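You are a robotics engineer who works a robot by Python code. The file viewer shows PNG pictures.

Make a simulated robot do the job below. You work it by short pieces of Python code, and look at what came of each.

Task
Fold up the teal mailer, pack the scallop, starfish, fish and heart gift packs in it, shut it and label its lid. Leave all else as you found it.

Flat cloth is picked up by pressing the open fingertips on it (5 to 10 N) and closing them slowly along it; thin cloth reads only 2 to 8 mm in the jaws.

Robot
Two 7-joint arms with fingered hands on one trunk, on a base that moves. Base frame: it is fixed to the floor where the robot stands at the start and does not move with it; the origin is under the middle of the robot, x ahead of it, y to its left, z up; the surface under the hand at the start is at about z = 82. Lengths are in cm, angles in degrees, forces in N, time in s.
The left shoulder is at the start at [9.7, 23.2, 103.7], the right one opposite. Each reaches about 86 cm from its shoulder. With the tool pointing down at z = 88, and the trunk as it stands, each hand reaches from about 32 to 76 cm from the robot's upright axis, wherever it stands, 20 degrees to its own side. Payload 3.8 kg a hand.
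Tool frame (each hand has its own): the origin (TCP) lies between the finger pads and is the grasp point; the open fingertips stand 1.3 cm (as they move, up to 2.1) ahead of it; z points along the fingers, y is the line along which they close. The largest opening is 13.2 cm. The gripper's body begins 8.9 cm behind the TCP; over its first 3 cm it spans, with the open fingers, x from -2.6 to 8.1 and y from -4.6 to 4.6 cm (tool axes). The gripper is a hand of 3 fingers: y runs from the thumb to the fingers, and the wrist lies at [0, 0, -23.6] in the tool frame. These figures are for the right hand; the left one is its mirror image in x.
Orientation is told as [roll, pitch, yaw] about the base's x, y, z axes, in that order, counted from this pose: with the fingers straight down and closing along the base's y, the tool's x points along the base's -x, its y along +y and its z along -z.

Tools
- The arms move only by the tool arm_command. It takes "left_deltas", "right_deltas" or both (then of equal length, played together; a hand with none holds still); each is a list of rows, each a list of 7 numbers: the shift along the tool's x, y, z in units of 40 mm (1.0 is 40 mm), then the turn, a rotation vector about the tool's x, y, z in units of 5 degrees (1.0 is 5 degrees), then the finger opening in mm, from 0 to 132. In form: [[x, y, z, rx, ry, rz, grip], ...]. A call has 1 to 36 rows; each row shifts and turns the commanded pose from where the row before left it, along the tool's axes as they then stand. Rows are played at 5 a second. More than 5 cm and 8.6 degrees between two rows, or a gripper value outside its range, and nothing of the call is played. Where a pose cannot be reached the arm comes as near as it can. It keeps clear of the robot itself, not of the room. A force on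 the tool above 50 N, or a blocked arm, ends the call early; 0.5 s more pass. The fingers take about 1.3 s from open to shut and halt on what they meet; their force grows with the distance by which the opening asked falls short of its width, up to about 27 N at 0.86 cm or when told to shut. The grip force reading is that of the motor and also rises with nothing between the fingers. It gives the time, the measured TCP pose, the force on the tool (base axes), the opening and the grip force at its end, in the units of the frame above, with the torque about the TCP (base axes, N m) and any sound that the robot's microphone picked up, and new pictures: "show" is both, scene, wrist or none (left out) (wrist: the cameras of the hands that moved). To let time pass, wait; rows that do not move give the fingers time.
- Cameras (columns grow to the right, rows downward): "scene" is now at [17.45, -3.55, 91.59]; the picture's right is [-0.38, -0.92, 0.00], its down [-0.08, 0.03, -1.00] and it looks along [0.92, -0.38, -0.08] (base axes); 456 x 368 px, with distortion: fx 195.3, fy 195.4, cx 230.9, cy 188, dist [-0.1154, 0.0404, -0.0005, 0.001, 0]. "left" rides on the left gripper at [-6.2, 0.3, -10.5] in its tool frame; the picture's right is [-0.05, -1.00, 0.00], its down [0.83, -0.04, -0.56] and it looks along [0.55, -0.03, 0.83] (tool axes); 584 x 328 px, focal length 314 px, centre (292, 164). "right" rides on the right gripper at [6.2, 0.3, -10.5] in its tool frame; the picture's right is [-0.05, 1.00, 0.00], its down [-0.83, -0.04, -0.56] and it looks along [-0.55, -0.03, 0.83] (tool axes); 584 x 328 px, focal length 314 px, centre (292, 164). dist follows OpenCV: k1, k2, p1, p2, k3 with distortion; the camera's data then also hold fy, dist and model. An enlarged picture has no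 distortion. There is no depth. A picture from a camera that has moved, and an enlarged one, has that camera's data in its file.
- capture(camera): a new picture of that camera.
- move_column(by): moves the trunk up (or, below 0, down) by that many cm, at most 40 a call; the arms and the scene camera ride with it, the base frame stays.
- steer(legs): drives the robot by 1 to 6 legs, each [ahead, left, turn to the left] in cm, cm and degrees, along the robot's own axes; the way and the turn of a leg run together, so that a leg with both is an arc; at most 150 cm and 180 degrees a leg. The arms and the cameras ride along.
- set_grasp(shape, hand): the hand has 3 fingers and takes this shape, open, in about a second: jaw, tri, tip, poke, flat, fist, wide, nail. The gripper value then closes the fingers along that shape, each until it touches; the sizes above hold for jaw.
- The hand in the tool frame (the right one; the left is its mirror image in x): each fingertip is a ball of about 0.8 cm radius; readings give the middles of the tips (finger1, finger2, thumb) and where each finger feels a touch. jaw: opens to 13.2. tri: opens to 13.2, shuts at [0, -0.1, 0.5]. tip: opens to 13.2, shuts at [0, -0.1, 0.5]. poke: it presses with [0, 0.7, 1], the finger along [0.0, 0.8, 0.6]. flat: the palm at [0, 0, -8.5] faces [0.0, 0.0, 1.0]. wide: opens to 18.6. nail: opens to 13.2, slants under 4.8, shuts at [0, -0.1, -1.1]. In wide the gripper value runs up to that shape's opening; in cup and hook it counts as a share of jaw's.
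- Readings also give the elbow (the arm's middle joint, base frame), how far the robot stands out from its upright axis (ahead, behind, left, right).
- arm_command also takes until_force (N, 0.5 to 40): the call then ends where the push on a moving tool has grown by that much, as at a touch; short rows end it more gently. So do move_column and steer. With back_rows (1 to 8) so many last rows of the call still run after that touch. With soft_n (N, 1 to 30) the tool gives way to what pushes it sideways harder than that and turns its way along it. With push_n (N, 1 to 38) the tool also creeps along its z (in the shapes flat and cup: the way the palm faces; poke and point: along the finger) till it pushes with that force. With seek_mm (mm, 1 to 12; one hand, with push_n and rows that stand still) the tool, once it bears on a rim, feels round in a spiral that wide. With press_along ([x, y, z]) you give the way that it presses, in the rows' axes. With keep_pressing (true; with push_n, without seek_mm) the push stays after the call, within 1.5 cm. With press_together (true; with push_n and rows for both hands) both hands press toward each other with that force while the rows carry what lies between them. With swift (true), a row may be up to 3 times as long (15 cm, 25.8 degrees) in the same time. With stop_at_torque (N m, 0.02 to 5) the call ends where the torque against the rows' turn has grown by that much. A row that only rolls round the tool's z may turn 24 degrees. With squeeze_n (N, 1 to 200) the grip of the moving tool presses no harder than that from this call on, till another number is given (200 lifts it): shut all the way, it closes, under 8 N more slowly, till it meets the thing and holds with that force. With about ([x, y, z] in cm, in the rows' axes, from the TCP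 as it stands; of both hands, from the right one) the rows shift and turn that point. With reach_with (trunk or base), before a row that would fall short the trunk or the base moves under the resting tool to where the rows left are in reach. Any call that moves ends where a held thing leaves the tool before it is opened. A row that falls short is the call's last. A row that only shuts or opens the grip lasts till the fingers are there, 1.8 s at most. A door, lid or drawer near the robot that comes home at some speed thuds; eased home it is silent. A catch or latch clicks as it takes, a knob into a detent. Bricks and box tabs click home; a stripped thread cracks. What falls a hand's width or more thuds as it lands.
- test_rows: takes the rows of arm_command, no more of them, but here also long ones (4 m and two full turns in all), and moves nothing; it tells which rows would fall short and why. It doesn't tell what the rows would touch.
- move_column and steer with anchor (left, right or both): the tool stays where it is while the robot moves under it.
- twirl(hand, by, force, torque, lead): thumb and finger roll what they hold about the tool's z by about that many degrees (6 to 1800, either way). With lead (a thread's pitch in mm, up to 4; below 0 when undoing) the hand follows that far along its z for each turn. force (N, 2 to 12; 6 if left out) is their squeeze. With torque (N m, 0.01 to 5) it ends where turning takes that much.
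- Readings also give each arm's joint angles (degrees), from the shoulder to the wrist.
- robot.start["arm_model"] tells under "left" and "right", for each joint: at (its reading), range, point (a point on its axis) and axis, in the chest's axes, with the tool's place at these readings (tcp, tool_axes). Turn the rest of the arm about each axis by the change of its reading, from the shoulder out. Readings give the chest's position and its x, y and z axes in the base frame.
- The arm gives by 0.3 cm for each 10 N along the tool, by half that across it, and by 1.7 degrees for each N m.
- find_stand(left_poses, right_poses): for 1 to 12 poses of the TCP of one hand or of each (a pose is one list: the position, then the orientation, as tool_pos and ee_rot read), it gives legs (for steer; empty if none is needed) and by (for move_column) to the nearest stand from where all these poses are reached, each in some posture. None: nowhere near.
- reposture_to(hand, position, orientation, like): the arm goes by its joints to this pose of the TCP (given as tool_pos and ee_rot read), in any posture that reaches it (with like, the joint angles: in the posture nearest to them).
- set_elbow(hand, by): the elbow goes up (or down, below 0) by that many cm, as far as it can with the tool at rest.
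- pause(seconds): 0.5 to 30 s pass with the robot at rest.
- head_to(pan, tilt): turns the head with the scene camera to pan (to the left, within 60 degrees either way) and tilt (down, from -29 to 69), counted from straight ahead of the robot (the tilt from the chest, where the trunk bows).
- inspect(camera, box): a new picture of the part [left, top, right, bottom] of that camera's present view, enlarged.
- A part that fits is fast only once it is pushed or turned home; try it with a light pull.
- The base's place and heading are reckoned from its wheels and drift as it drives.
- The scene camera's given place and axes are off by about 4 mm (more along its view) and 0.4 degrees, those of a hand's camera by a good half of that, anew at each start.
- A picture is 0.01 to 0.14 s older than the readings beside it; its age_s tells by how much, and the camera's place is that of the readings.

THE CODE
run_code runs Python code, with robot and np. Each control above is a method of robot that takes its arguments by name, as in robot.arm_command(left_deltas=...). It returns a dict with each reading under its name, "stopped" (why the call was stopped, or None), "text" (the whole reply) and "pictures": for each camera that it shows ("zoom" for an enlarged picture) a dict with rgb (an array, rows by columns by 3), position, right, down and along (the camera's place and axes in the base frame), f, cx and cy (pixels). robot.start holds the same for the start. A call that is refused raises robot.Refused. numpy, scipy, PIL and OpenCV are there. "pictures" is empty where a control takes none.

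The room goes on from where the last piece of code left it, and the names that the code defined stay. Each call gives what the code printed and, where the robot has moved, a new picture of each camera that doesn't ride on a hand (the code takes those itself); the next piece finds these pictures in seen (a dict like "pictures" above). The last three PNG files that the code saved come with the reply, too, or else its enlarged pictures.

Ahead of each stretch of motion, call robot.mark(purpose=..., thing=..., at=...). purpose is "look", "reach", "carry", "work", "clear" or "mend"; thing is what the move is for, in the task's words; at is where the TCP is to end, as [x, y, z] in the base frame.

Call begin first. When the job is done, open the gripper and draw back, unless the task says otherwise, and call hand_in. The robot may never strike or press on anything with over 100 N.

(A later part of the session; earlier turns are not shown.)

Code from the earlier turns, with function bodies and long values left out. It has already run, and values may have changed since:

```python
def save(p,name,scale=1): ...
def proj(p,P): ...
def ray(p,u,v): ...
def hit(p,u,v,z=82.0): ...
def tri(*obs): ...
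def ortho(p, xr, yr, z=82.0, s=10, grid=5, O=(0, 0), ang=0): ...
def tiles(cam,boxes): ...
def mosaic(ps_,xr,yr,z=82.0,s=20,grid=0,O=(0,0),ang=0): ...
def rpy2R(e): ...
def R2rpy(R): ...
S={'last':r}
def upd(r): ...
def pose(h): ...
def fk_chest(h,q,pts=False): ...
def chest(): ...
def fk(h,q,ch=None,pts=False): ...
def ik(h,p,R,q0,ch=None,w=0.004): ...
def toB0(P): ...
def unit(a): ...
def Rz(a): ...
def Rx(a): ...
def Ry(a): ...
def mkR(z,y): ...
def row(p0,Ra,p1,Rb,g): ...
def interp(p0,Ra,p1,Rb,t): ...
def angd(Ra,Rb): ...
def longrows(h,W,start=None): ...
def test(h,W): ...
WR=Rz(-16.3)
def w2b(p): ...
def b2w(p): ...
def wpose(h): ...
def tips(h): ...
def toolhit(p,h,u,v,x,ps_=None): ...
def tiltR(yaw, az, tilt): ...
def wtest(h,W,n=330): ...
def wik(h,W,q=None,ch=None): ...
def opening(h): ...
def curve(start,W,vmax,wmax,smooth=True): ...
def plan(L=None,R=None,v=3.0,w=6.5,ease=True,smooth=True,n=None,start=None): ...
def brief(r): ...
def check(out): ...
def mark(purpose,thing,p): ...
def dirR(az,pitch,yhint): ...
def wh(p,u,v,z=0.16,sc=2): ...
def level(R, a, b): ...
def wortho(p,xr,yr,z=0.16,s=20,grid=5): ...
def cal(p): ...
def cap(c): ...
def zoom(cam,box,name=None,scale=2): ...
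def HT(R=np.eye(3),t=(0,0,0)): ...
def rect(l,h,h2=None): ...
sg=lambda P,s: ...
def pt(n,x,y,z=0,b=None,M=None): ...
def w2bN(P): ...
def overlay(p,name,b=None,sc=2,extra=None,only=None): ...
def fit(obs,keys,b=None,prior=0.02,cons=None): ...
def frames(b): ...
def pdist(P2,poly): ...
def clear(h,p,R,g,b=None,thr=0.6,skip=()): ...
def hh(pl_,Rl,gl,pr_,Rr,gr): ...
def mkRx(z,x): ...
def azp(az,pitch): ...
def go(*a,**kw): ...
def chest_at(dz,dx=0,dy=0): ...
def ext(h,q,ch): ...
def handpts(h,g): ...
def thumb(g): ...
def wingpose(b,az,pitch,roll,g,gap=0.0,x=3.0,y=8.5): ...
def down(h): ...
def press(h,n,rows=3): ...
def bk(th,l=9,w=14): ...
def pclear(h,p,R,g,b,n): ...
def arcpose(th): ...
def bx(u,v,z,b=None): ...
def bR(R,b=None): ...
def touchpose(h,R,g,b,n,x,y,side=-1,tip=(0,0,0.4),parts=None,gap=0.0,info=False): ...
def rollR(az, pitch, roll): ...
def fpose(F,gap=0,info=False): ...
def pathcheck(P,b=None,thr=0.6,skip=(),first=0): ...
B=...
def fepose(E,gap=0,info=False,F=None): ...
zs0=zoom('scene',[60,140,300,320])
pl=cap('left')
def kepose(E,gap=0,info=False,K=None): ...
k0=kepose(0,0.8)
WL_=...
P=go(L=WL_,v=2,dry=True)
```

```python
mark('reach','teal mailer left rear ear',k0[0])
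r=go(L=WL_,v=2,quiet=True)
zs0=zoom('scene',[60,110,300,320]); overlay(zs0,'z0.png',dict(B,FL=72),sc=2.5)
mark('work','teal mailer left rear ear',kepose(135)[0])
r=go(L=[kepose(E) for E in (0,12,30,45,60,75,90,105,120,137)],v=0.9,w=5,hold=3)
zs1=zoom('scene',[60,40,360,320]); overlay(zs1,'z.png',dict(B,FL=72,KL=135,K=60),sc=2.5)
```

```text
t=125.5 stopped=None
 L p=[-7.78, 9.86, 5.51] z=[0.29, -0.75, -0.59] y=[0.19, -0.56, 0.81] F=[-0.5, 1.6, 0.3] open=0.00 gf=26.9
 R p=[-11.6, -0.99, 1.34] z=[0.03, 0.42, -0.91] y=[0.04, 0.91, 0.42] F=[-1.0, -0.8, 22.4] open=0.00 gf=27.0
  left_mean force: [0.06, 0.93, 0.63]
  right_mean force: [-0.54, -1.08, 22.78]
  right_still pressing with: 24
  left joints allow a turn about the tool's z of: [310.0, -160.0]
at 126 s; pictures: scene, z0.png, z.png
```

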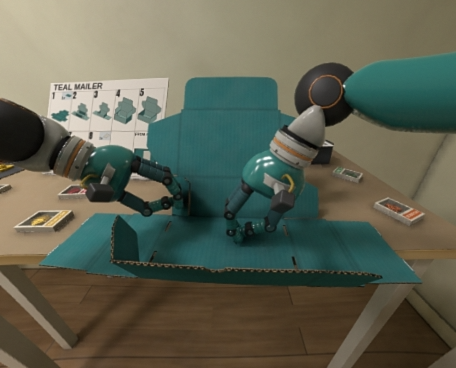

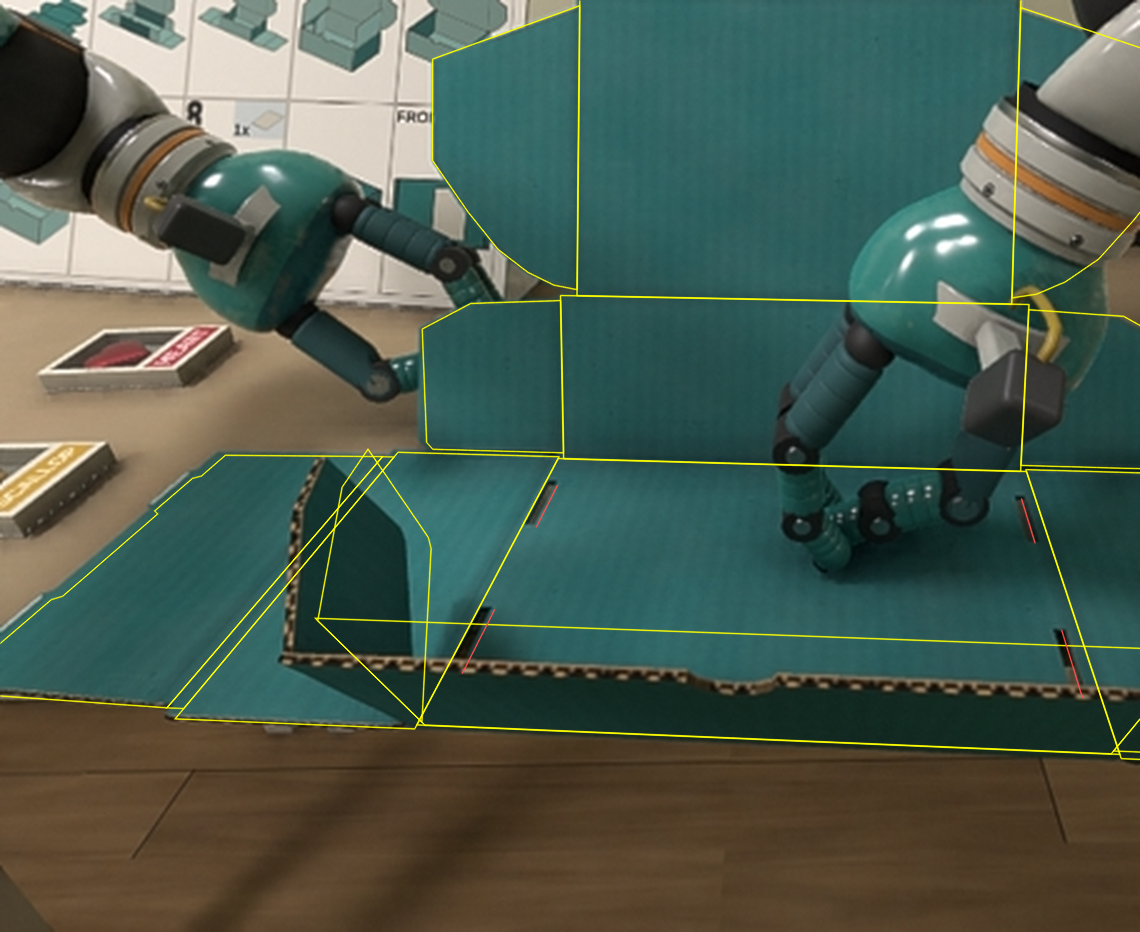

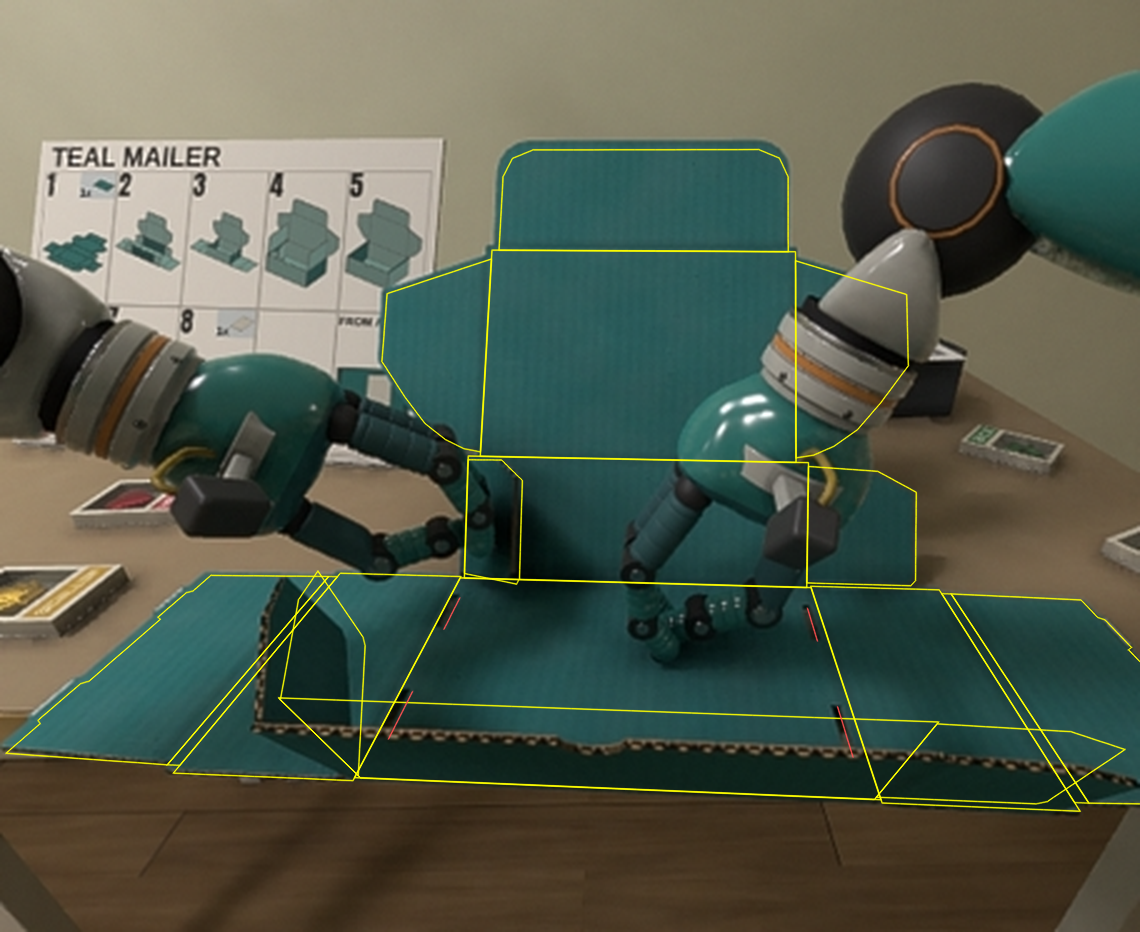

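```python
b0=fit([(zs0,2.5,[('F',8.1,-11.37,285,658),('FL',7,6.4,322,459),('FL',7,0.65,405,535),('FL',4.5,7.72,298,515)])],['F','FL'],dict(B,F=63,FL=65))
for i in range(3):
    r=upd(robot.pause(seconds=4)); print(np.round(WR.T@np.array(r.get('left_mean force',r['left_ft_force'])),2))
zs2=zoom('scene',[60,40,360,320]); overlay(zs2,'z.png',dict(b0,KL=135,K=62),sc=2.5)
print(np.abs(zs2['rgb'].astype(float)-zs1['rgb']).mean())
```

```text
{'F': 64.09, 'FL': 66.97} res [0.25 0.12 0.16 0.12]
[-0.23  0.61  0.69]
[-0.2   0.68  0.56]
[-0.3   0.62  0.61]
0.9881590705987489
at 138 s; pictures: scene, z.png
```

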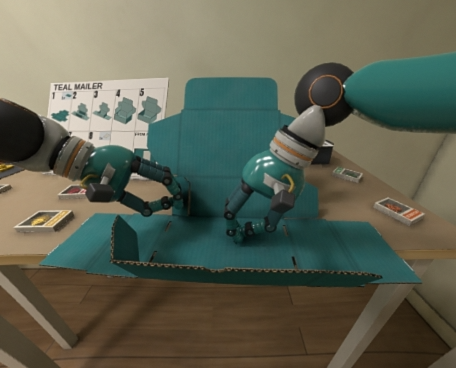

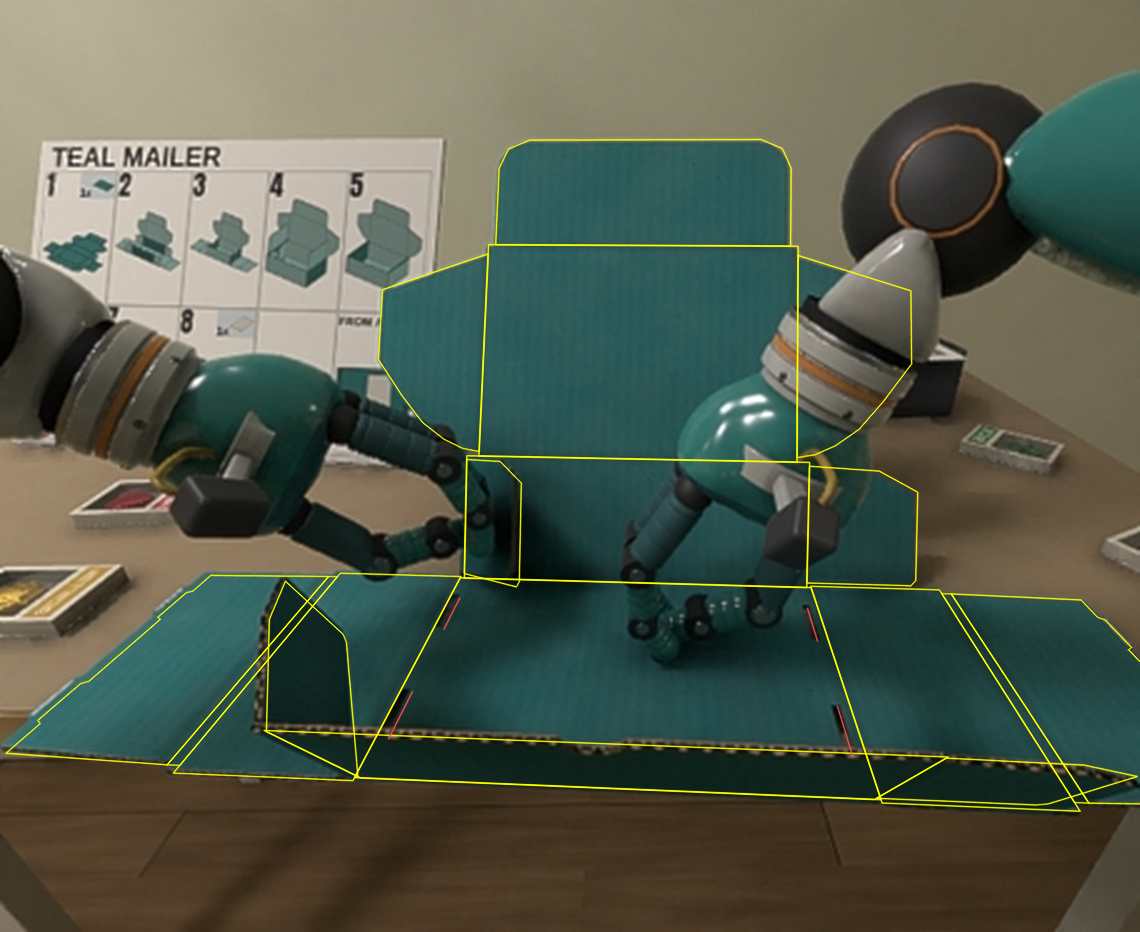

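```python
B.update(F=64,FL=67,KL=67,K=64,LID=-2)
Mv=np.diag([1.,-1,1])
def mirror(P,b=None):
    b=b or B; p,R,g=P; Y=Rz(b['yaw']); c=np.array([b['u'],b['v'],0])
    return c+Y@Mv@Y.T@(p-c), Y@Mv@Y.T@R@np.diag([-1.,1,1]), g
RLh=bR(tiltR(180,-90,24)); pLh=bx(1.6,2.0,1.25)-RLh@np.array([0,-0.3,0.35])
print(clear('left',pLh,RLh,0,B,2.5,skip=('base','table')))
WL_=[kepose(105),kepose(80,0.8),(bx(0.5,17,11),bR(tiltR(180,-90,42)),0),(bx(0.8,8,12),bR(tiltR(180,-90,30)),0),(pLh+[0,0.5,5.5],RLh,0),(pLh+[0,0,1.2],RLh,0)]
pr_,Rr=wpose('right'); k0=mirror(kepose(0,1.0,K=63))
WR_=[(pr_+[0,-0.5,3.5],Rr,0),(bx(1,-13,6),bR(tiltR(0,90,42)),0),(k0[0]+[-6,-7,1.6],k0[1],0),(k0[0]+[0,-5.5,1.6],k0[1],0),(k0[0]+[0,0,1.3],k0[1],0)]
P=go(L=WL_,R=WR_,v=2.2,dry=True); pathcheck(P,first=4)
print(wtest('right',WR_+[mirror(kepose(E)) for E in (12,45,70,90,110,135)]))
for E in (0,12,45,90,135):
    o=kepose(E,info=True); b=dict(o[2],KR=E,KL=67); m=mirror(o[0]); print(E,np.round(m[0],1),clear('right',*m,b,1.2),'| L',clear('left',pLh,RLh,0,b,1.5,skip=('base','table')))
```

```text
rows 19 test: every row is in reach
left 
left 4 [-9.5 16.7  5.2] KL:f1T- 0.3
hands 7.3
every row is in reach right fingertips at the last pose, as now bent (base frame): [[32.3, -19.0, 86.2], [34.2, -20.6, 86.2], [33.1, -19.9, 86.3]]
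0 [ -2.8 -15.4   3.7] KR:f1m- 0.0 | L 
12 [ -5.4 -15.8   3.7] KR:f1T- 0.0 | L LID:body+ 0.9
45 [ -8.5 -15.5   3.6] KR:f1T- 0.0 | L LID:body+ 0.4 TUCK:wrist+ 1.1 WL:wrist+ 1.0
90 [-10.6 -12.1   4.6] KR:f1T- 0.0 | L 
135 [-8.6 -8.1  5.4] KR:f2T- 0.0 | L
at 138 s; pictures: scene
```

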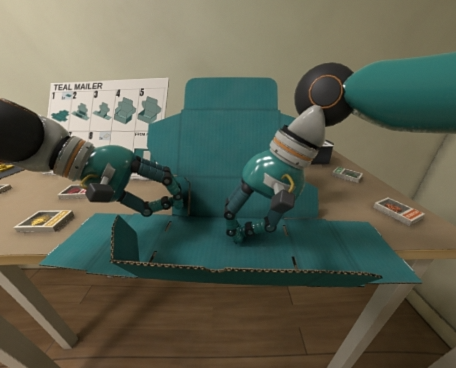

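```python
mark('reach','teal mailer right rear ear',k0[0])
r=go(L=WL_,R=WR_,v=2.2); print(wpose('right')[0]-k0[0])
r=go(L=[(pLh+[0,0,-1.0],RLh,0)],v=0.45,ease=False,until_force=6,quiet=True)
press('left',24,4)
zs0=zoom('scene',[60,40,456,330]); overlay(zs0,'z0.png',sc=2.5)
```

```text
t=142.1 stopped=None
 L p=[-11.54, 2.87, 3.02] z=[-0.02, -0.41, -0.91] y=[-0.04, -0.91, 0.41] F=[0.1, 0.3, 0.4] open=0.00 gf=27.4
 R p=[-1.2, -15.85, 2.84] z=[0.06, 0.82, -0.57] y=[0.46, 0.49, 0.74] F=[-0.1, -0.1, -0.4] open=0.00 gf=26.9
  left joints allow a turn about the tool's z of: [320.0, -90.0]
  right joints allow a turn about the tool's z of: [250.0, -110.0]
[-0.04466685 -0.3358775   0.25070498]
t=145.5 stopped=None
 L p=[-11.44, 2.8, 1.34] z=[-0.01, -0.41, -0.91] y=[-0.05, -0.91, 0.41] F=[-4.9, 1.9, 26.9] open=0.00 gf=26.9
 R p=[-1.53, -15.77, 2.78] z=[0.06, 0.82, -0.57] y=[0.46, 0.49, 0.74] F=[-0.1, 0.2, -0.4] open=0.00 gf=27.3
  left_mean force: [-3.02, 2.67, 17.77]
  left_still pressing with: 24
  right_mean force: [0.16, -0.12, -0.14]
  left joints allow a turn about the tool's z of: [310.0, -90.0]
at 146 s; pictures: scene, z0.png
```

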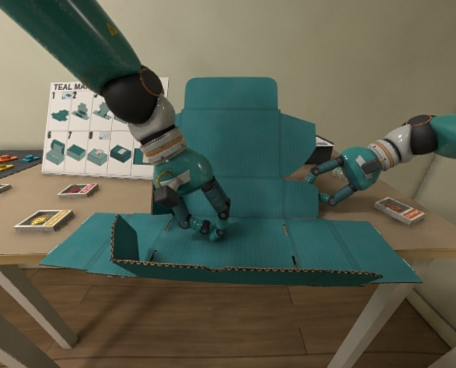

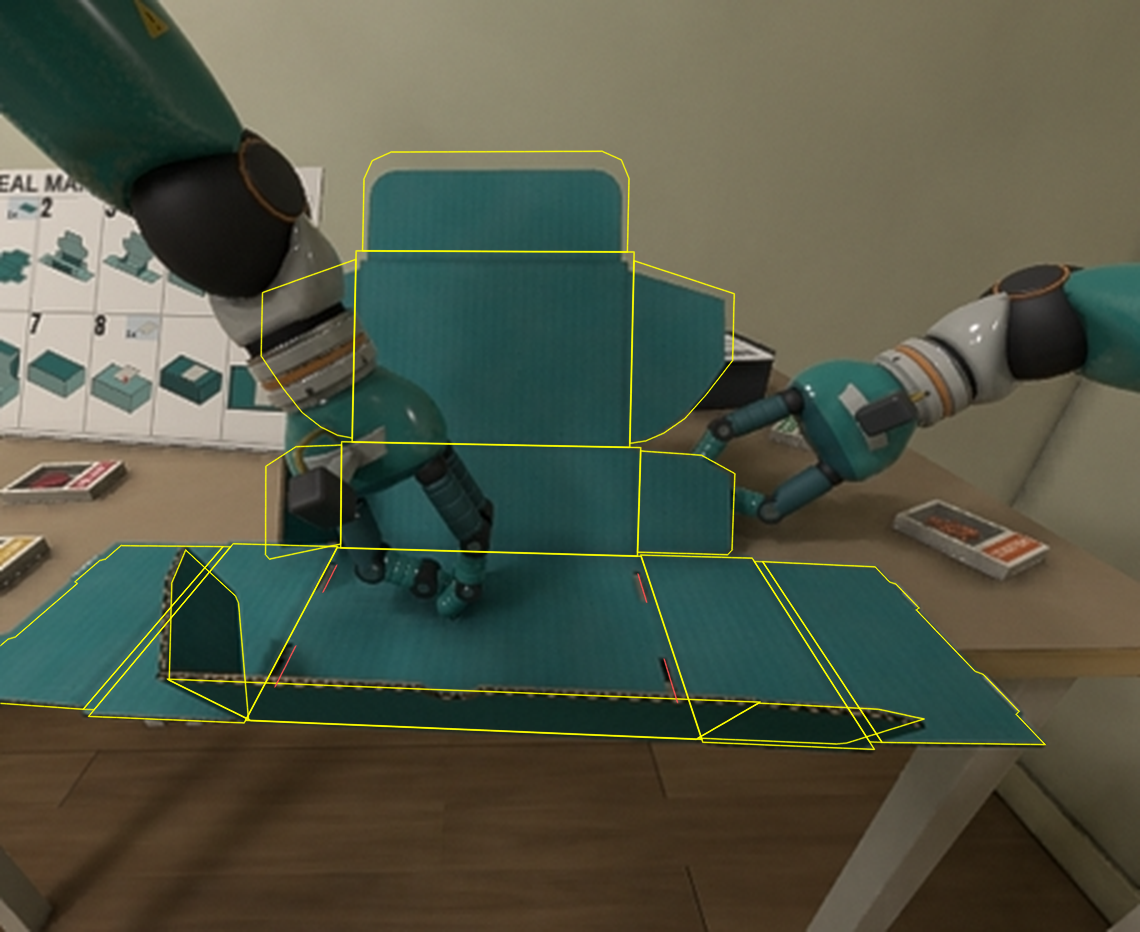

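```python
B.update(K=60,KL=75)
def kep(E,gap=0): return mirror(kepose(E,gap,K=np.interp(E,[0,12,45,90,135],[69,89,91,79,65])))
mark('work','teal mailer right rear ear',kep(132)[0])
r=go(R=[kep(E) for E in (0,12,30,45,60,75,90,105,120,132)],v=1.0,w=5,hold=1)
zs0=zoom('scene',[160,60,456,330]); overlay(zs0,'z0.png',dict(B,KR=132,K=65),sc=2.5)
B.update(KR=68)
f0=mirror(fepose(0,1.2,F=62))
WR_=[kep(105),kep(78,0.6),(bx(0,-22,5.5),mirror(fepose(90))[1],0),(bx(-7,-25,5),mirror(fepose(45))[1],0),(f0[0]+[-0.5,-5.5,0.5],f0[1],0),f0]
P=go(R=WR_,v=2.2,dry=True); bad=pathcheck(P,first=5)
def fep(E,gap=0): return mirror(fepose(E,gap,F=np.interp(E,[0,12,45,90,135],[72,90,92,82,71])))
print(wtest('right',WR_+[fep(E) for E in (12,45,70,90,110,132)]))
```

```text
t=151.4 stopped=None
 L p=[-11.42, 2.81, 1.34] z=[-0.01, -0.4, -0.91] y=[-0.05, -0.91, 0.41] F=[-4.5, 1.2, 22.1] open=0.00 gf=27.6
 R p=[-9.01, -8.57, 5.31] z=[0.36, 0.73, -0.58] y=[0.22, 0.54, 0.81] F=[-1.0, -0.7, 1.5] open=0.00 gf=27.3
  left_still pressing with: 24
  right joints allow a turn about the tool's z of: [230.0, -150.0]
rows 18 test: every row is in reach
right 
every row is in reach right fingertips at the last pose, as now bent (base frame): [[23.7, -16.8, 86.8], [26.0, -17.2, 87.0], [24.8, -17.2, 87.0]]
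at 153 s; pictures: scene, z0.png
```

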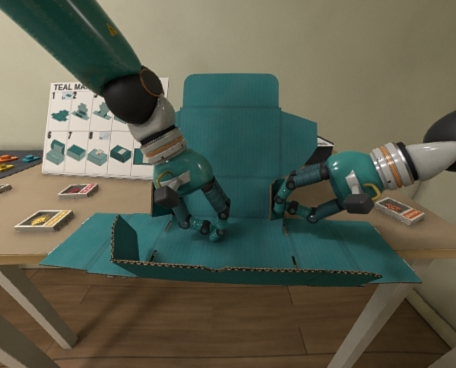

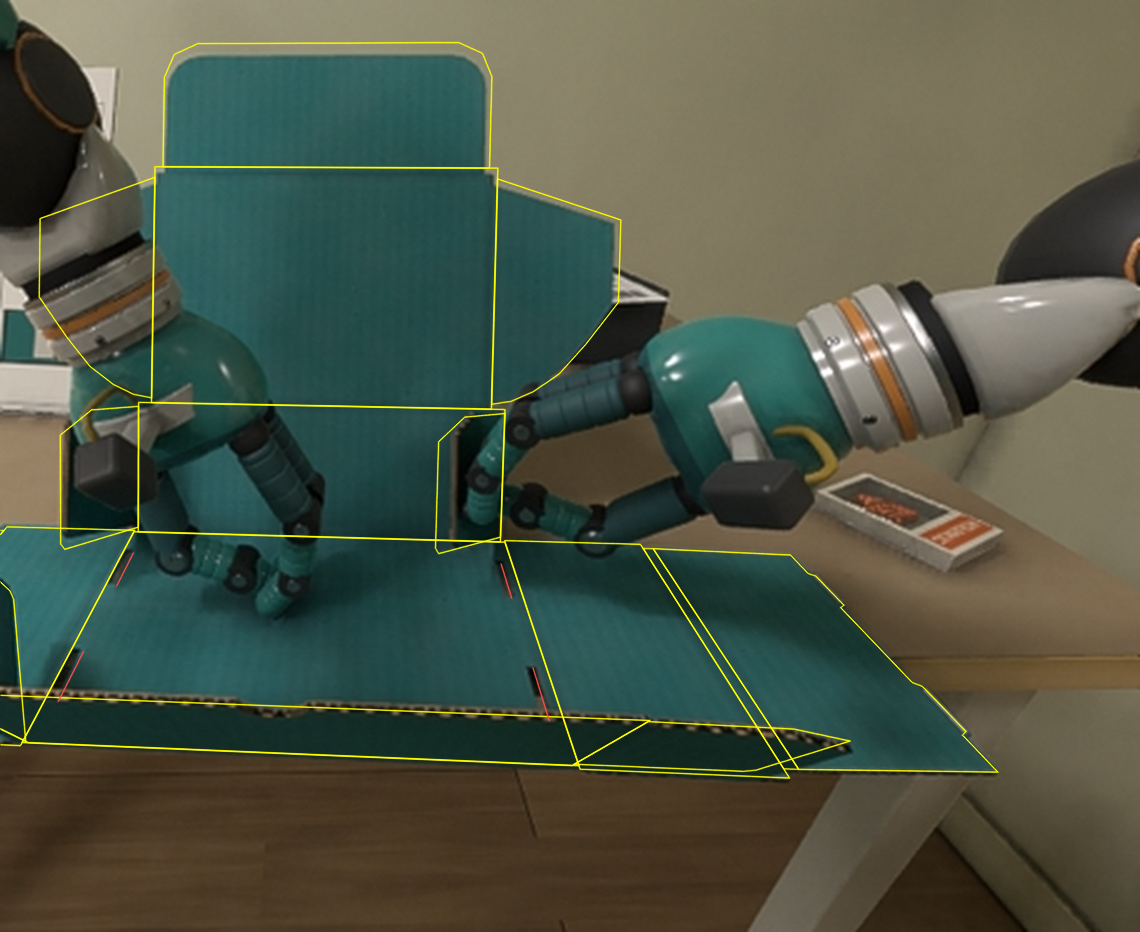

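```python
pr_,Rr=wpose('right')
WR_=[(pr_+[0.6,0.75,0],Rr,0)]+WR_
mark('reach','teal mailer right front ear',f0[0])
r=go(R=WR_,v=2.0,quiet=True)
mark('work','teal mailer right front ear',fep(136)[0])
r=go(R=[fep(E) for E in (0,12,30,45,60,75,90,105,120,136)],v=1.0,w=5,hold=1)
zs0=zoom('scene',[160,60,456,330]); overlay(zs0,'z0.png',dict(B,FR=132,F=66),sc=2.5)
```

```text
t=162.7 stopped=None
 L p=[-11.4, 2.8, 1.34] z=[-0.01, -0.4, -0.91] y=[-0.05, -0.91, 0.41] F=[-3.9, 1.7, 23.0] open=0.00 gf=27.5
 R p=[-17.65, -8.17, 5.0] z=[-0.08, 0.81, -0.58] y=[-0.14, 0.57, 0.81] F=[0.5, -0.8, -0.8] open=0.00 gf=27.3
  left_still pressing with: 24
  right joints allow a turn about the tool's z of: [280.0, -100.0]
at 163 s; pictures: scene, z0.png
```

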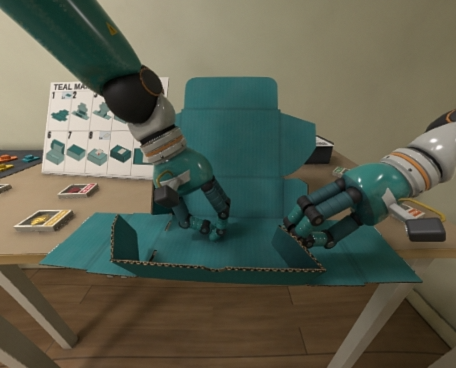

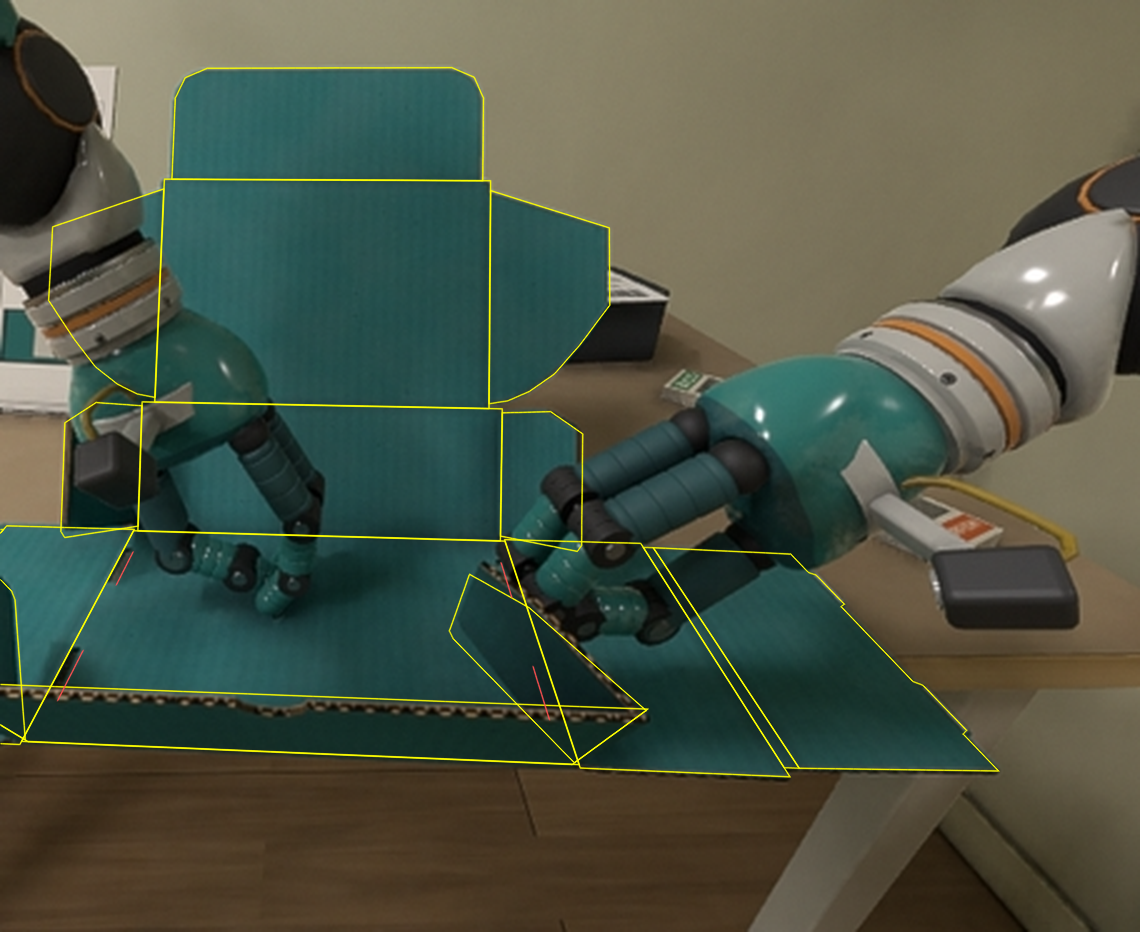

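```python
B.update(F=64,FR=66,K=60,KR=68)
def RV(az,pitch,roll=0,h='right'):
    # ring upright: fingers above, thumb below
    return mkR(azp(az,pitch),(0,0,1))@Rz(roll)
def spose(Sa,gap=0,info=False):
    k=[0,30,60,100]; b=dict(B,SR=Sa,FR=max(66,min(115,Sa+10)),KR=max(66,min(115,Sa+10)))
    R=bR(RV(np.interp(Sa,k,[35,42,58,80]),np.interp(Sa,k,[-12,-6,4,22])))
    o=touchpose('right',R,0,b,'SR',np.interp(Sa,k,[6.5,6.3,6.2,6.2]),np.interp(Sa,k,[-5.3,-5.2,-4.8,-3.5]),gap=gap,info=True)
    return (o[0],o[1],b) if info else o[0]
for Sa in (0,15,30,45,60,80,100):
    (p,R,g),inf,b=spose(Sa,info=True)
    print(Sa,np.round(p,1),inf,clear('right',p,R,g,b,1.2,skip=('SR',)),'| L',clear('left',*wpose('left'),0,b,1.5,skip=('base','table')))
s0=spose(0,0.6)
WR_=[fep(105),fep(78,0.6),(bx(-6,-21,6),bR(RV(65,28)),0),(bx(-13,-23,2.5),bR(RV(45,6)),0),(s0[0]+[-5,-2.5,-0.3],s0[1],0),s0]
P=go(R=WR_,v=2.2,dry=True); bad=pathcheck(P,first=4)
print(wtest('right',WR_+[spose(a) for a in (15,30,45,60,80,100)]))
```

```text
0 [-19.6 -16.8  -2.7] ('f1d', [6.7, -7.7]) TR:f2m- -0.2 IR:f2m- -0.3 | L 
15 [-19.6 -17.3  -0.9] ('f1d', [7.2, -7.6]) TR:f1m- 0.5 IR:f2m- 0.2 | L 
30 [-19.5 -17.1   1. ] ('f1d', [7.7, -7.4]) TR:f1d- 0.2 IR:f1m- 0.4 | L 
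45 [-19.2 -16.4   3. ] ('f1d', [8.2, -7.1]) TR:f1d- 0.0 IR:f1d- 0.2 | L 
60 [-18.9 -15.2   4.7] ('f1T', [6.4, -5.8]) TR:f1d- 0.2 IR:f1d- 0.2 | L 
80 [-18.1 -13.2   6.1] ('f1T', [6.7, -5.2]) TR:f1d- 0.5 IR:f1d- 0.7 | L 
100 [-17.3 -10.8   6.6] ('f1T', [6.8, -4.6]) FR:f1T- 1.0 TR:f1d- 0.6 IR:f1d- 1.0 | L 
rows 20 test: every row is in reach
right 
right 4 [-17.3 -13.3   4. ] FR:f2T- -0.6
right 19 [-19.6 -16.8  -3.3] TR:f2m- 0.3 IR:f2m- 0.3
every row is in reach right fingertips at the last pose, as now bent (base frame): [[23.3, -18.9, 88.6], [25.4, -20.0, 88.6], [24.2, -19.6, 88.7]]
at 166 s; pictures: scene
```

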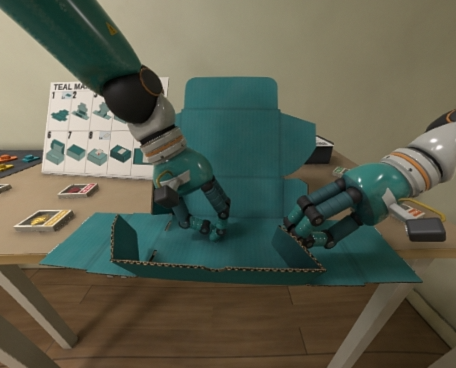

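```python
def spose(Sa,gap=0,info=False):
    k=[0,30,60,100]; b=dict(B,SR=Sa,FR=max(66,min(115,Sa+10)),KR=max(66,min(115,Sa+10)))
    R=bR(RV(np.interp(Sa,k,[35,42,58,80]),np.interp(Sa,k,[-12,-6,4,22])))
    o=touchpose('right',R,0,b,'SR',np.interp(Sa,k,[5.7,5.6,5.8,6.0]),np.interp(Sa,k,[-5.3,-5.1,-4.6,-3.2]),gap=gap,info=True)
    return (o[0],o[1],b) if info else o[0]
s0=spose(0,0.6)
WR_=[fep(105),fep(76,0.8),(bx(-6,-21,6),bR(RV(65,28)),0),(bx(-13,-23,2.5),bR(RV(45,6)),0),(s0[0]+[-5,-2.5,-0.3],s0[1],0),s0]
P=go(R=WR_,v=2.2,dry=True); bad=pathcheck(P,first=5,thr=0.4)
mark('reach','teal mailer right side wall',s0[0])
r=go(R=WR_,v=2.2,quiet=True)
zs0=zoom('scene',[160,100,456,368]); overlay(zs0,'z0.png',sc=2.5)
mark('work','teal mailer right side wall',spose(100)[0])
r=go(R=[spose(a) for a in (0,15,30,45,60,75,88,100)],v=0.9,w=5,hold=2)
zs1=zoom('scene',[130,60,456,340]); overlay(zs1,'z.png',dict(B,SR=100,FR=110,KR=110),sc=2.5)
```

```text
rows 20 test: every row is in reach
right 
t=178.0 stopped=None
 L p=[-11.38, 2.79, 1.33] z=[-0.01, -0.41, -0.91] y=[-0.04, -0.91, 0.41] F=[-3.1, 1.8, 25.2] open=0.00 gf=27.3
 R p=[-16.99, -10.97, 6.3] z=[0.21, 0.9, -0.38] y=[0.09, 0.37, 0.93] F=[-1.3, -3.1, 1.5] open=0.00 gf=27.0
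  left_mean force: [-2.67, 2.45, 24.87]
  left_still pressing with: 24
  right_mean force: [-1.53, -3.04, 1.7]
  right joints allow a turn about the tool's z of: [270.0, -110.0]
at 179 s; pictures: scene, z0.png, z.png
```

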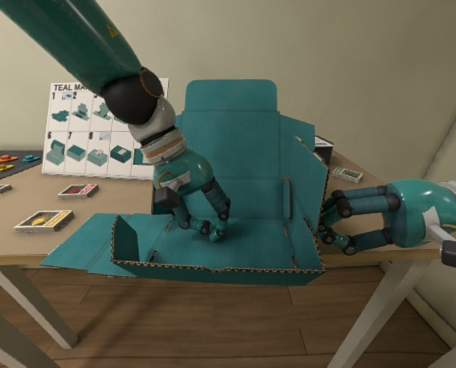

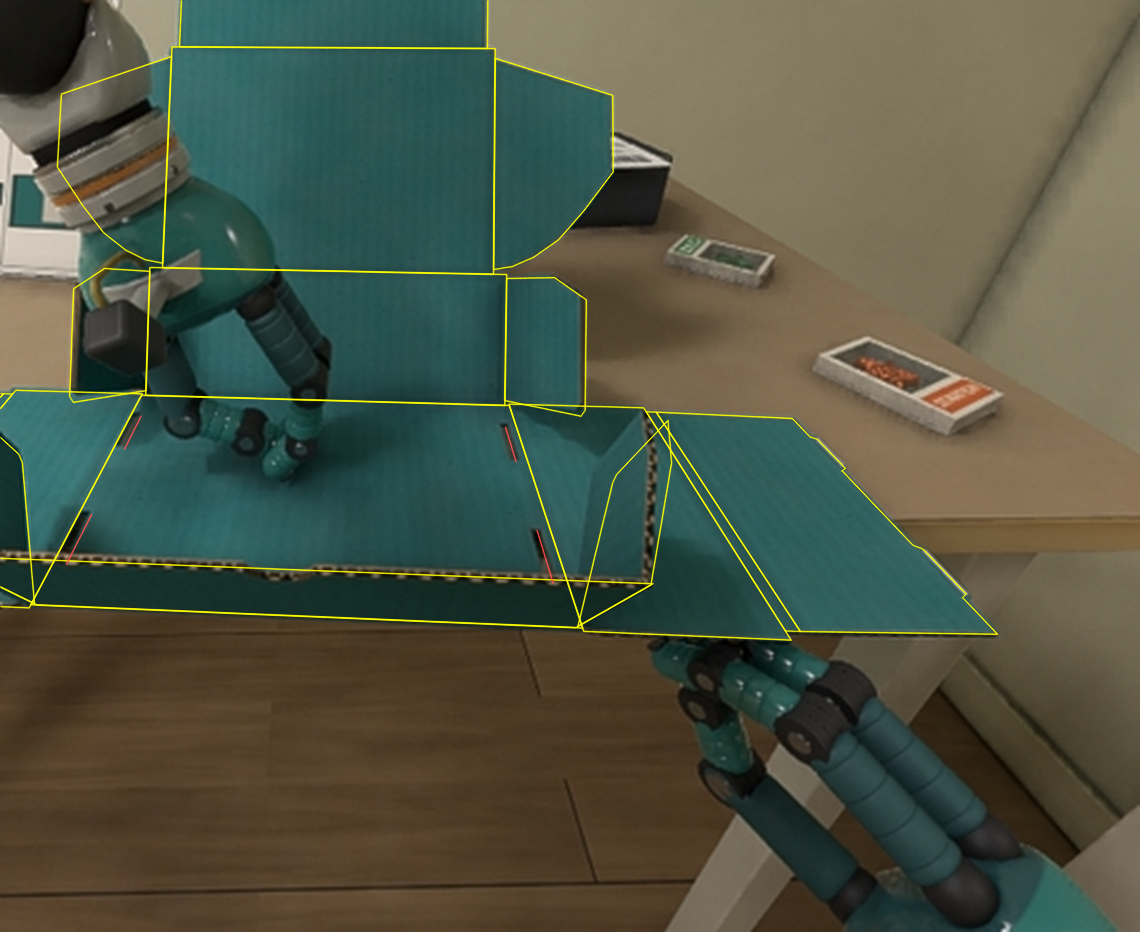

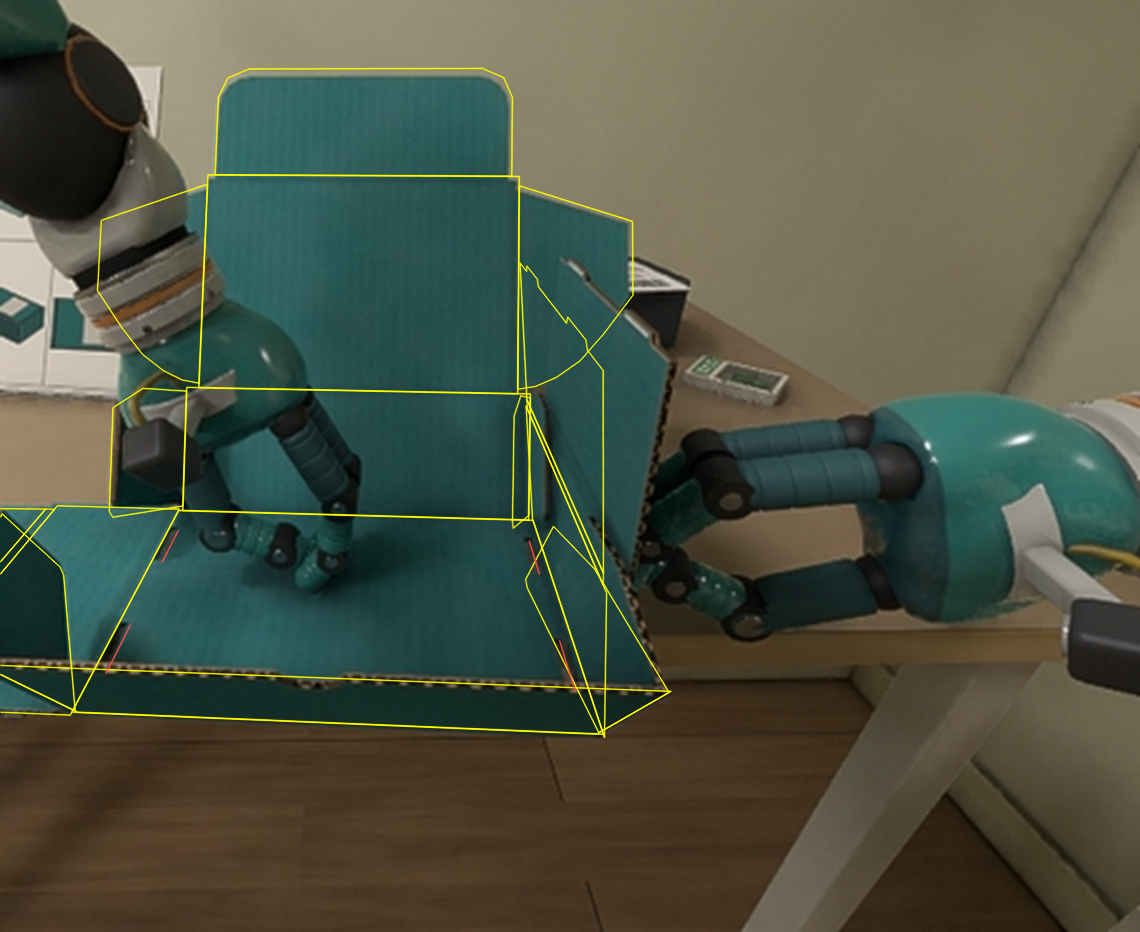

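```python
zs2=zoom('scene',[250,130,370,300],'z2.png',2.5)
pl=cap('left'); save(pl,'l.png',2)
b0=fit([(zs1,2.5,[('IR',8,-7,672,361),('IR',8,7,563,260),('SR',8.3,-7.65,636,590)])],['SR','TR'],dict(B,SR=92,FR=95,KR=95))
print(S['last']['right_fingertips'])
overlay(zs2,'z.png',b0,sc=2.5)
```

```text
{'SR': 92.7, 'TR': 0.21} res [0.11 0.1  0.04]
[[1.22, 0.14, 0.31], [-1.24, 0.1, 0.31], [0.02, 0.09, 0.14]]
at 181 s; pictures: z2.png, l.png, z.png
```

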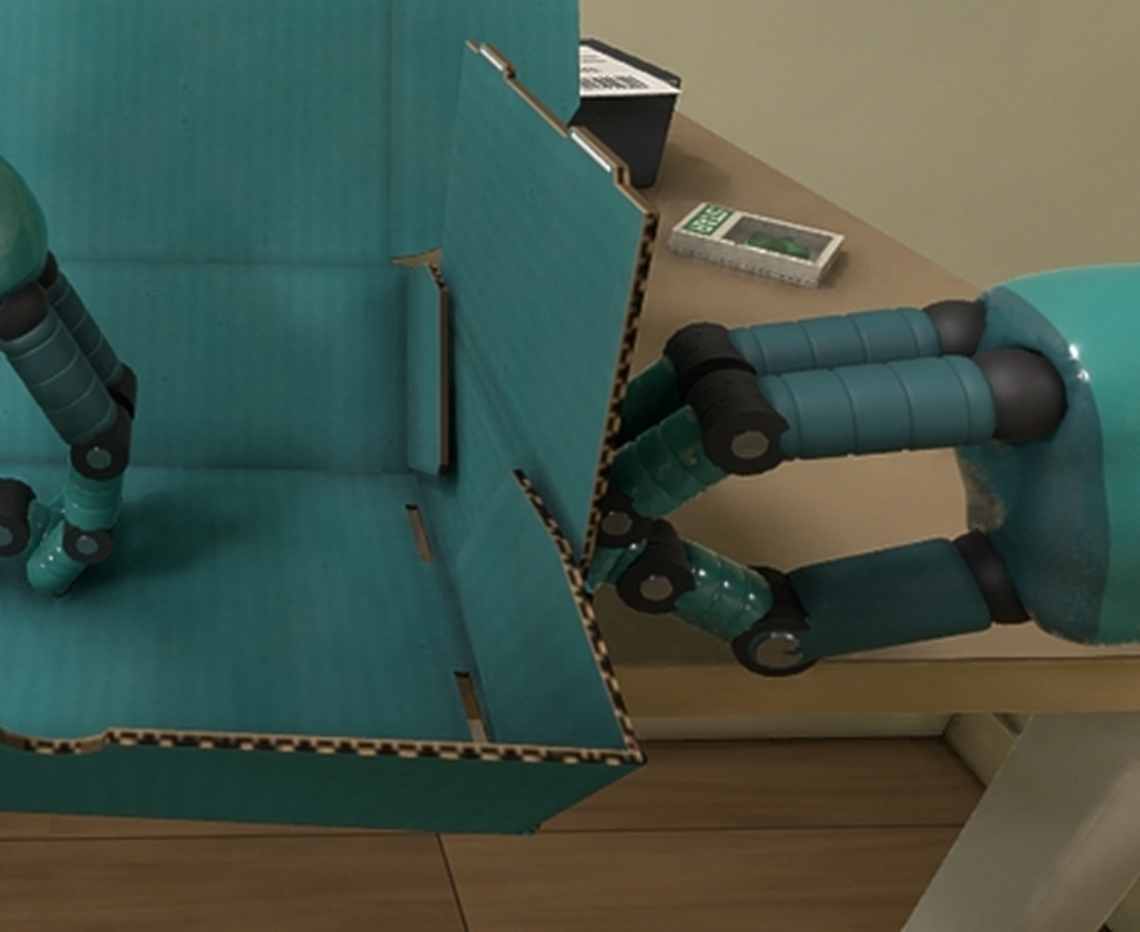

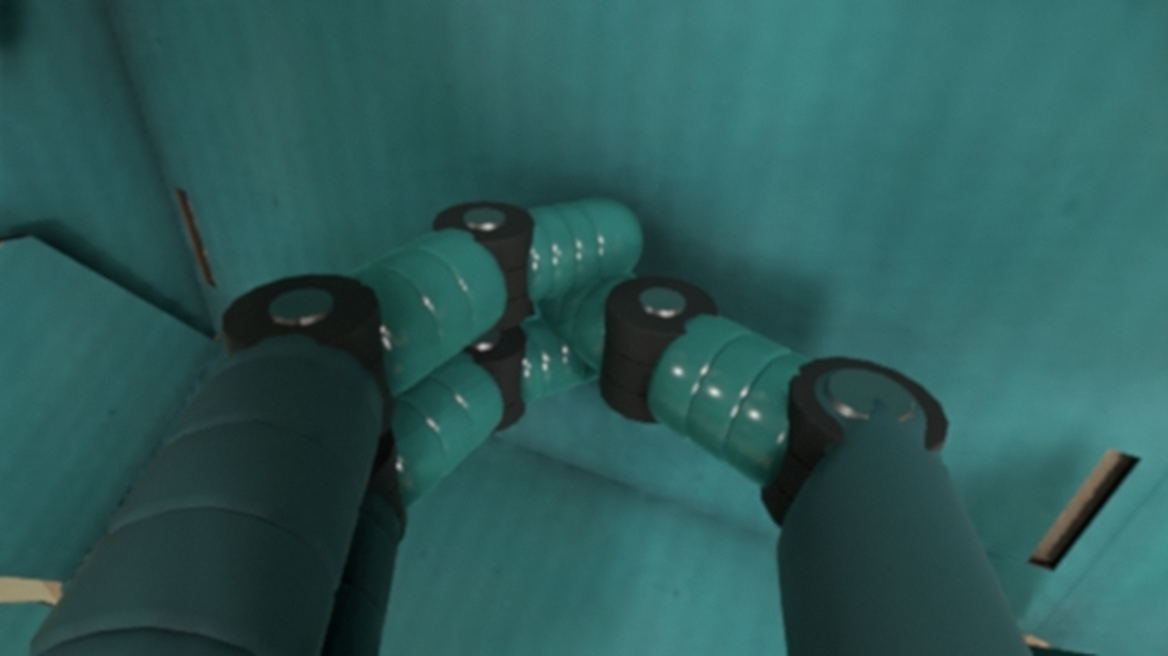

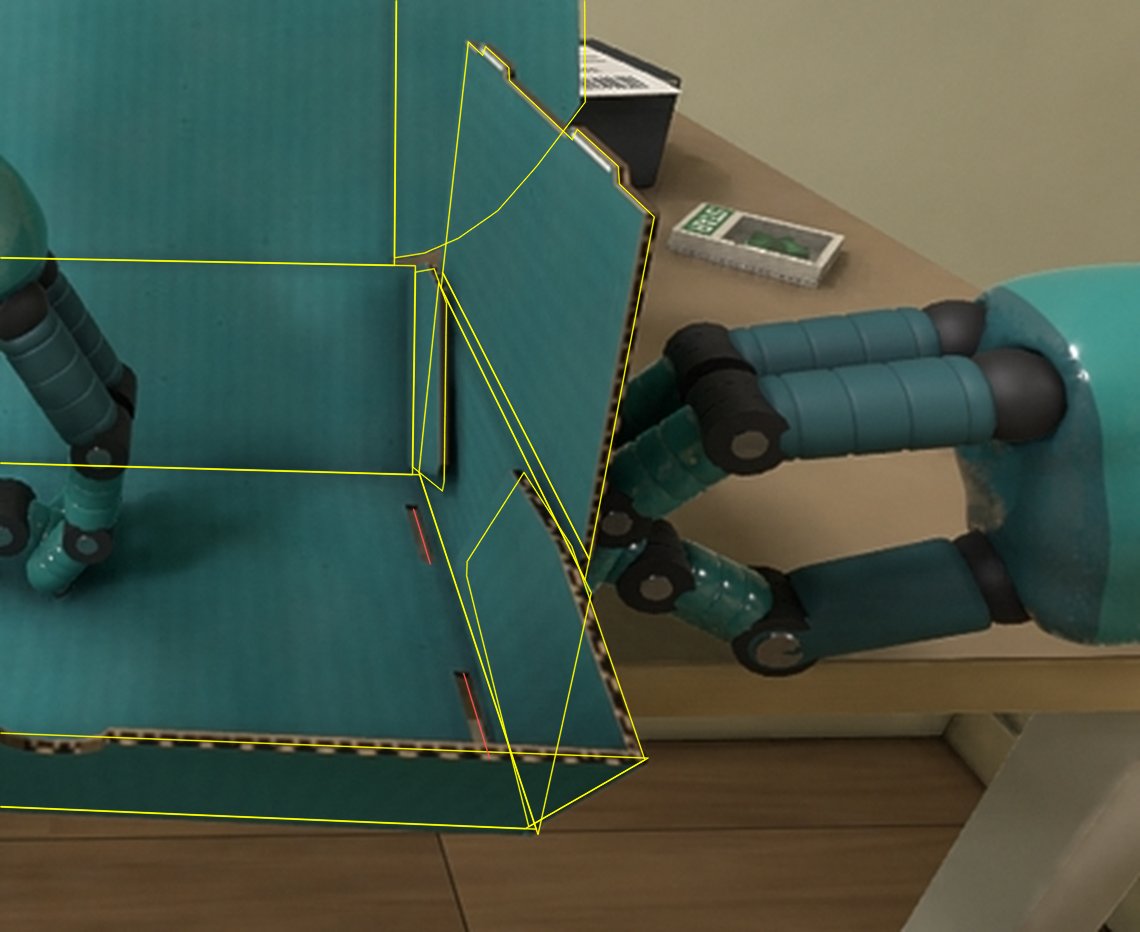

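```python
def handpts(h,g):
    t=np.clip(g/13.2,0,1); m=1 if h=='right' else -1
    sh=np.array([(3.0,-9.6),(3.7,-4.3),(2.0,-1.35),(0.5,0.35)]); op=np.array([(3.0,-9.6),(5.8,-5.3),(7.05,-2.0),(7.45,0.48)])
    if g>0.2 and g<3: pass
    J=sh+(op-sh)*t; J[3,0]=max(0.5,min(g,13.2)/2+0.85) if g>0.2 else 0.5; J[3,1]=0.45 if g>0.2 else 0.35
    if g>13.2:
        a=np.radians((g-13.2)/5.4*17.1); D=J-J[0]; J=J[0]+np.c_[D[:,0]*np.cos(a)+D[:,1]*np.sin(a),D[:,1]*np.cos(a)-D[:,0]*np.sin(a)]
    rad=[1.15,1.12,0.98,0.8]; out=[]
    for nm,x,s in (('f1',1.2*m,1),('f2',-1.2*m,1),('th',0,-1)):
        for i in range(3):
            for a in (0,0.25,0.5,0.75):
                q=J[i]+(J[i+1]-J[i])*a; out.append((nm+'pmd'[i],(x,s*q[0],q[1]),rad[i]+(rad[i+1]-rad[i])*a))
        out.append((nm+'T',(x,s*J[3,0],J[3,1]),0.8))
    for y in (-1.8,0,1.8):
        for z in (-11.5,-13.5): out.append(('body',(0,y,z),2.9))
    out+=[('body',(0,0,-16),3.6),('body',(0,0,-19),3.7),('wrist',(0,0,-23.6),5.0),('cam',(6.6*m,0.3,-10.8),1.8),('cam',(4.8*m,0,-12.5),0.8),('body',(-3.8*m,0,-13.5),1.6),('cam',(7.3*m,0.3,-12.2),1.6),('cam',(8.1*m,0.3,-13.4),1.6)]
    return [o[0] for o in out],np.array([o[1] for o in out],float),np.array([o[2] for o in out])
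def tipyz(g):
    nm,P,rd=handpts('right',g); q=P[nm.index('f1T')]; return q[1],q[2]
B.update(F=63.5,K=58,SR=45,FR=74,KR=68)
def clamp(ufar,az,g,v=10.0,z=4.6,pitch=22):
    zd=azp(az,pitch); R=mkR(zd,(-zd[1],zd[0],0)); y,zz=tipyz(g)
    return bx(ufar,v,z)-bR(R)@np.array([0,y,zz]),bR(R),g
cA=clamp(12.9,-105,18.6); cB=clamp(9.0,-105,18.6); cC=clamp(8.9,-90,18.6); cD=clamp(9.35,-90,17.0)
print('A',np.round(cA[0],1),clear('left',*cA,B,1.2))
print('B',clear('left',*cB,dict(B,K=87),1.2)); print('C',clear('left',*cC,dict(B,K=88),1.2)); print('D',clear('left',*cD,dict(B,K=84,F=84),1.2))
print('E',clear('left',*clamp(8.7,-90,15.8),dict(B,K=91,F=91),1.2))
p,R=wpose('left')
cO=(cA[0]-cA[1][:,2]*6+[0,0,1.2],cA[1],18.6)
WL_=[(p+[0,0.5,8],R,0),(bx(0.5,11,15),bR(tiltR(130,-90,45)),3),(bx(1,19,12),bR(mkR(azp(-98,32),(0.7,0,0.7))),9),(cO[0],cO[1],13.2)]
print([np.round(w[1][:,1],2) for w in WL_],np.round(R[:,1],2))
```

```text
A [-10.   12.5   4.1] K:f1d- -0.2 LID:f1d- 0.3 KL:f1d- -0.2 WL:f1d- -0.0
B K:f1d- -0.3 KL:f1d- -0.3 WL:f1m- 1.2
C F:thd- -0.3 K:f1d- -0.7 LID:f1d- 1.1 FL:thd- -0.3 KL:f1d- -0.7 WL:f1m+ 1.1
D F:thd- -0.1 K:f1d- -0.5 LID:f1d- 1.1 FL:thd- -0.1 KL:f1d- -0.5 WL:f1m+ 1.0
E F:thd- 0.1 K:f1d- -0.3 FL:thd- 0.1 KL:f1d- -0.3 WL:f1m- 1.1
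[array([-0.04, -0.91,  0.41]), array([-0.79, -0.42,  0.45]), array([ 0.71, -0.47,  0.52]), array([ 0.95, -0.3 , -0.  ])] [-0.04 -0.91  0.41]
at 181 s; pictures: none, as the robot has not moved
```

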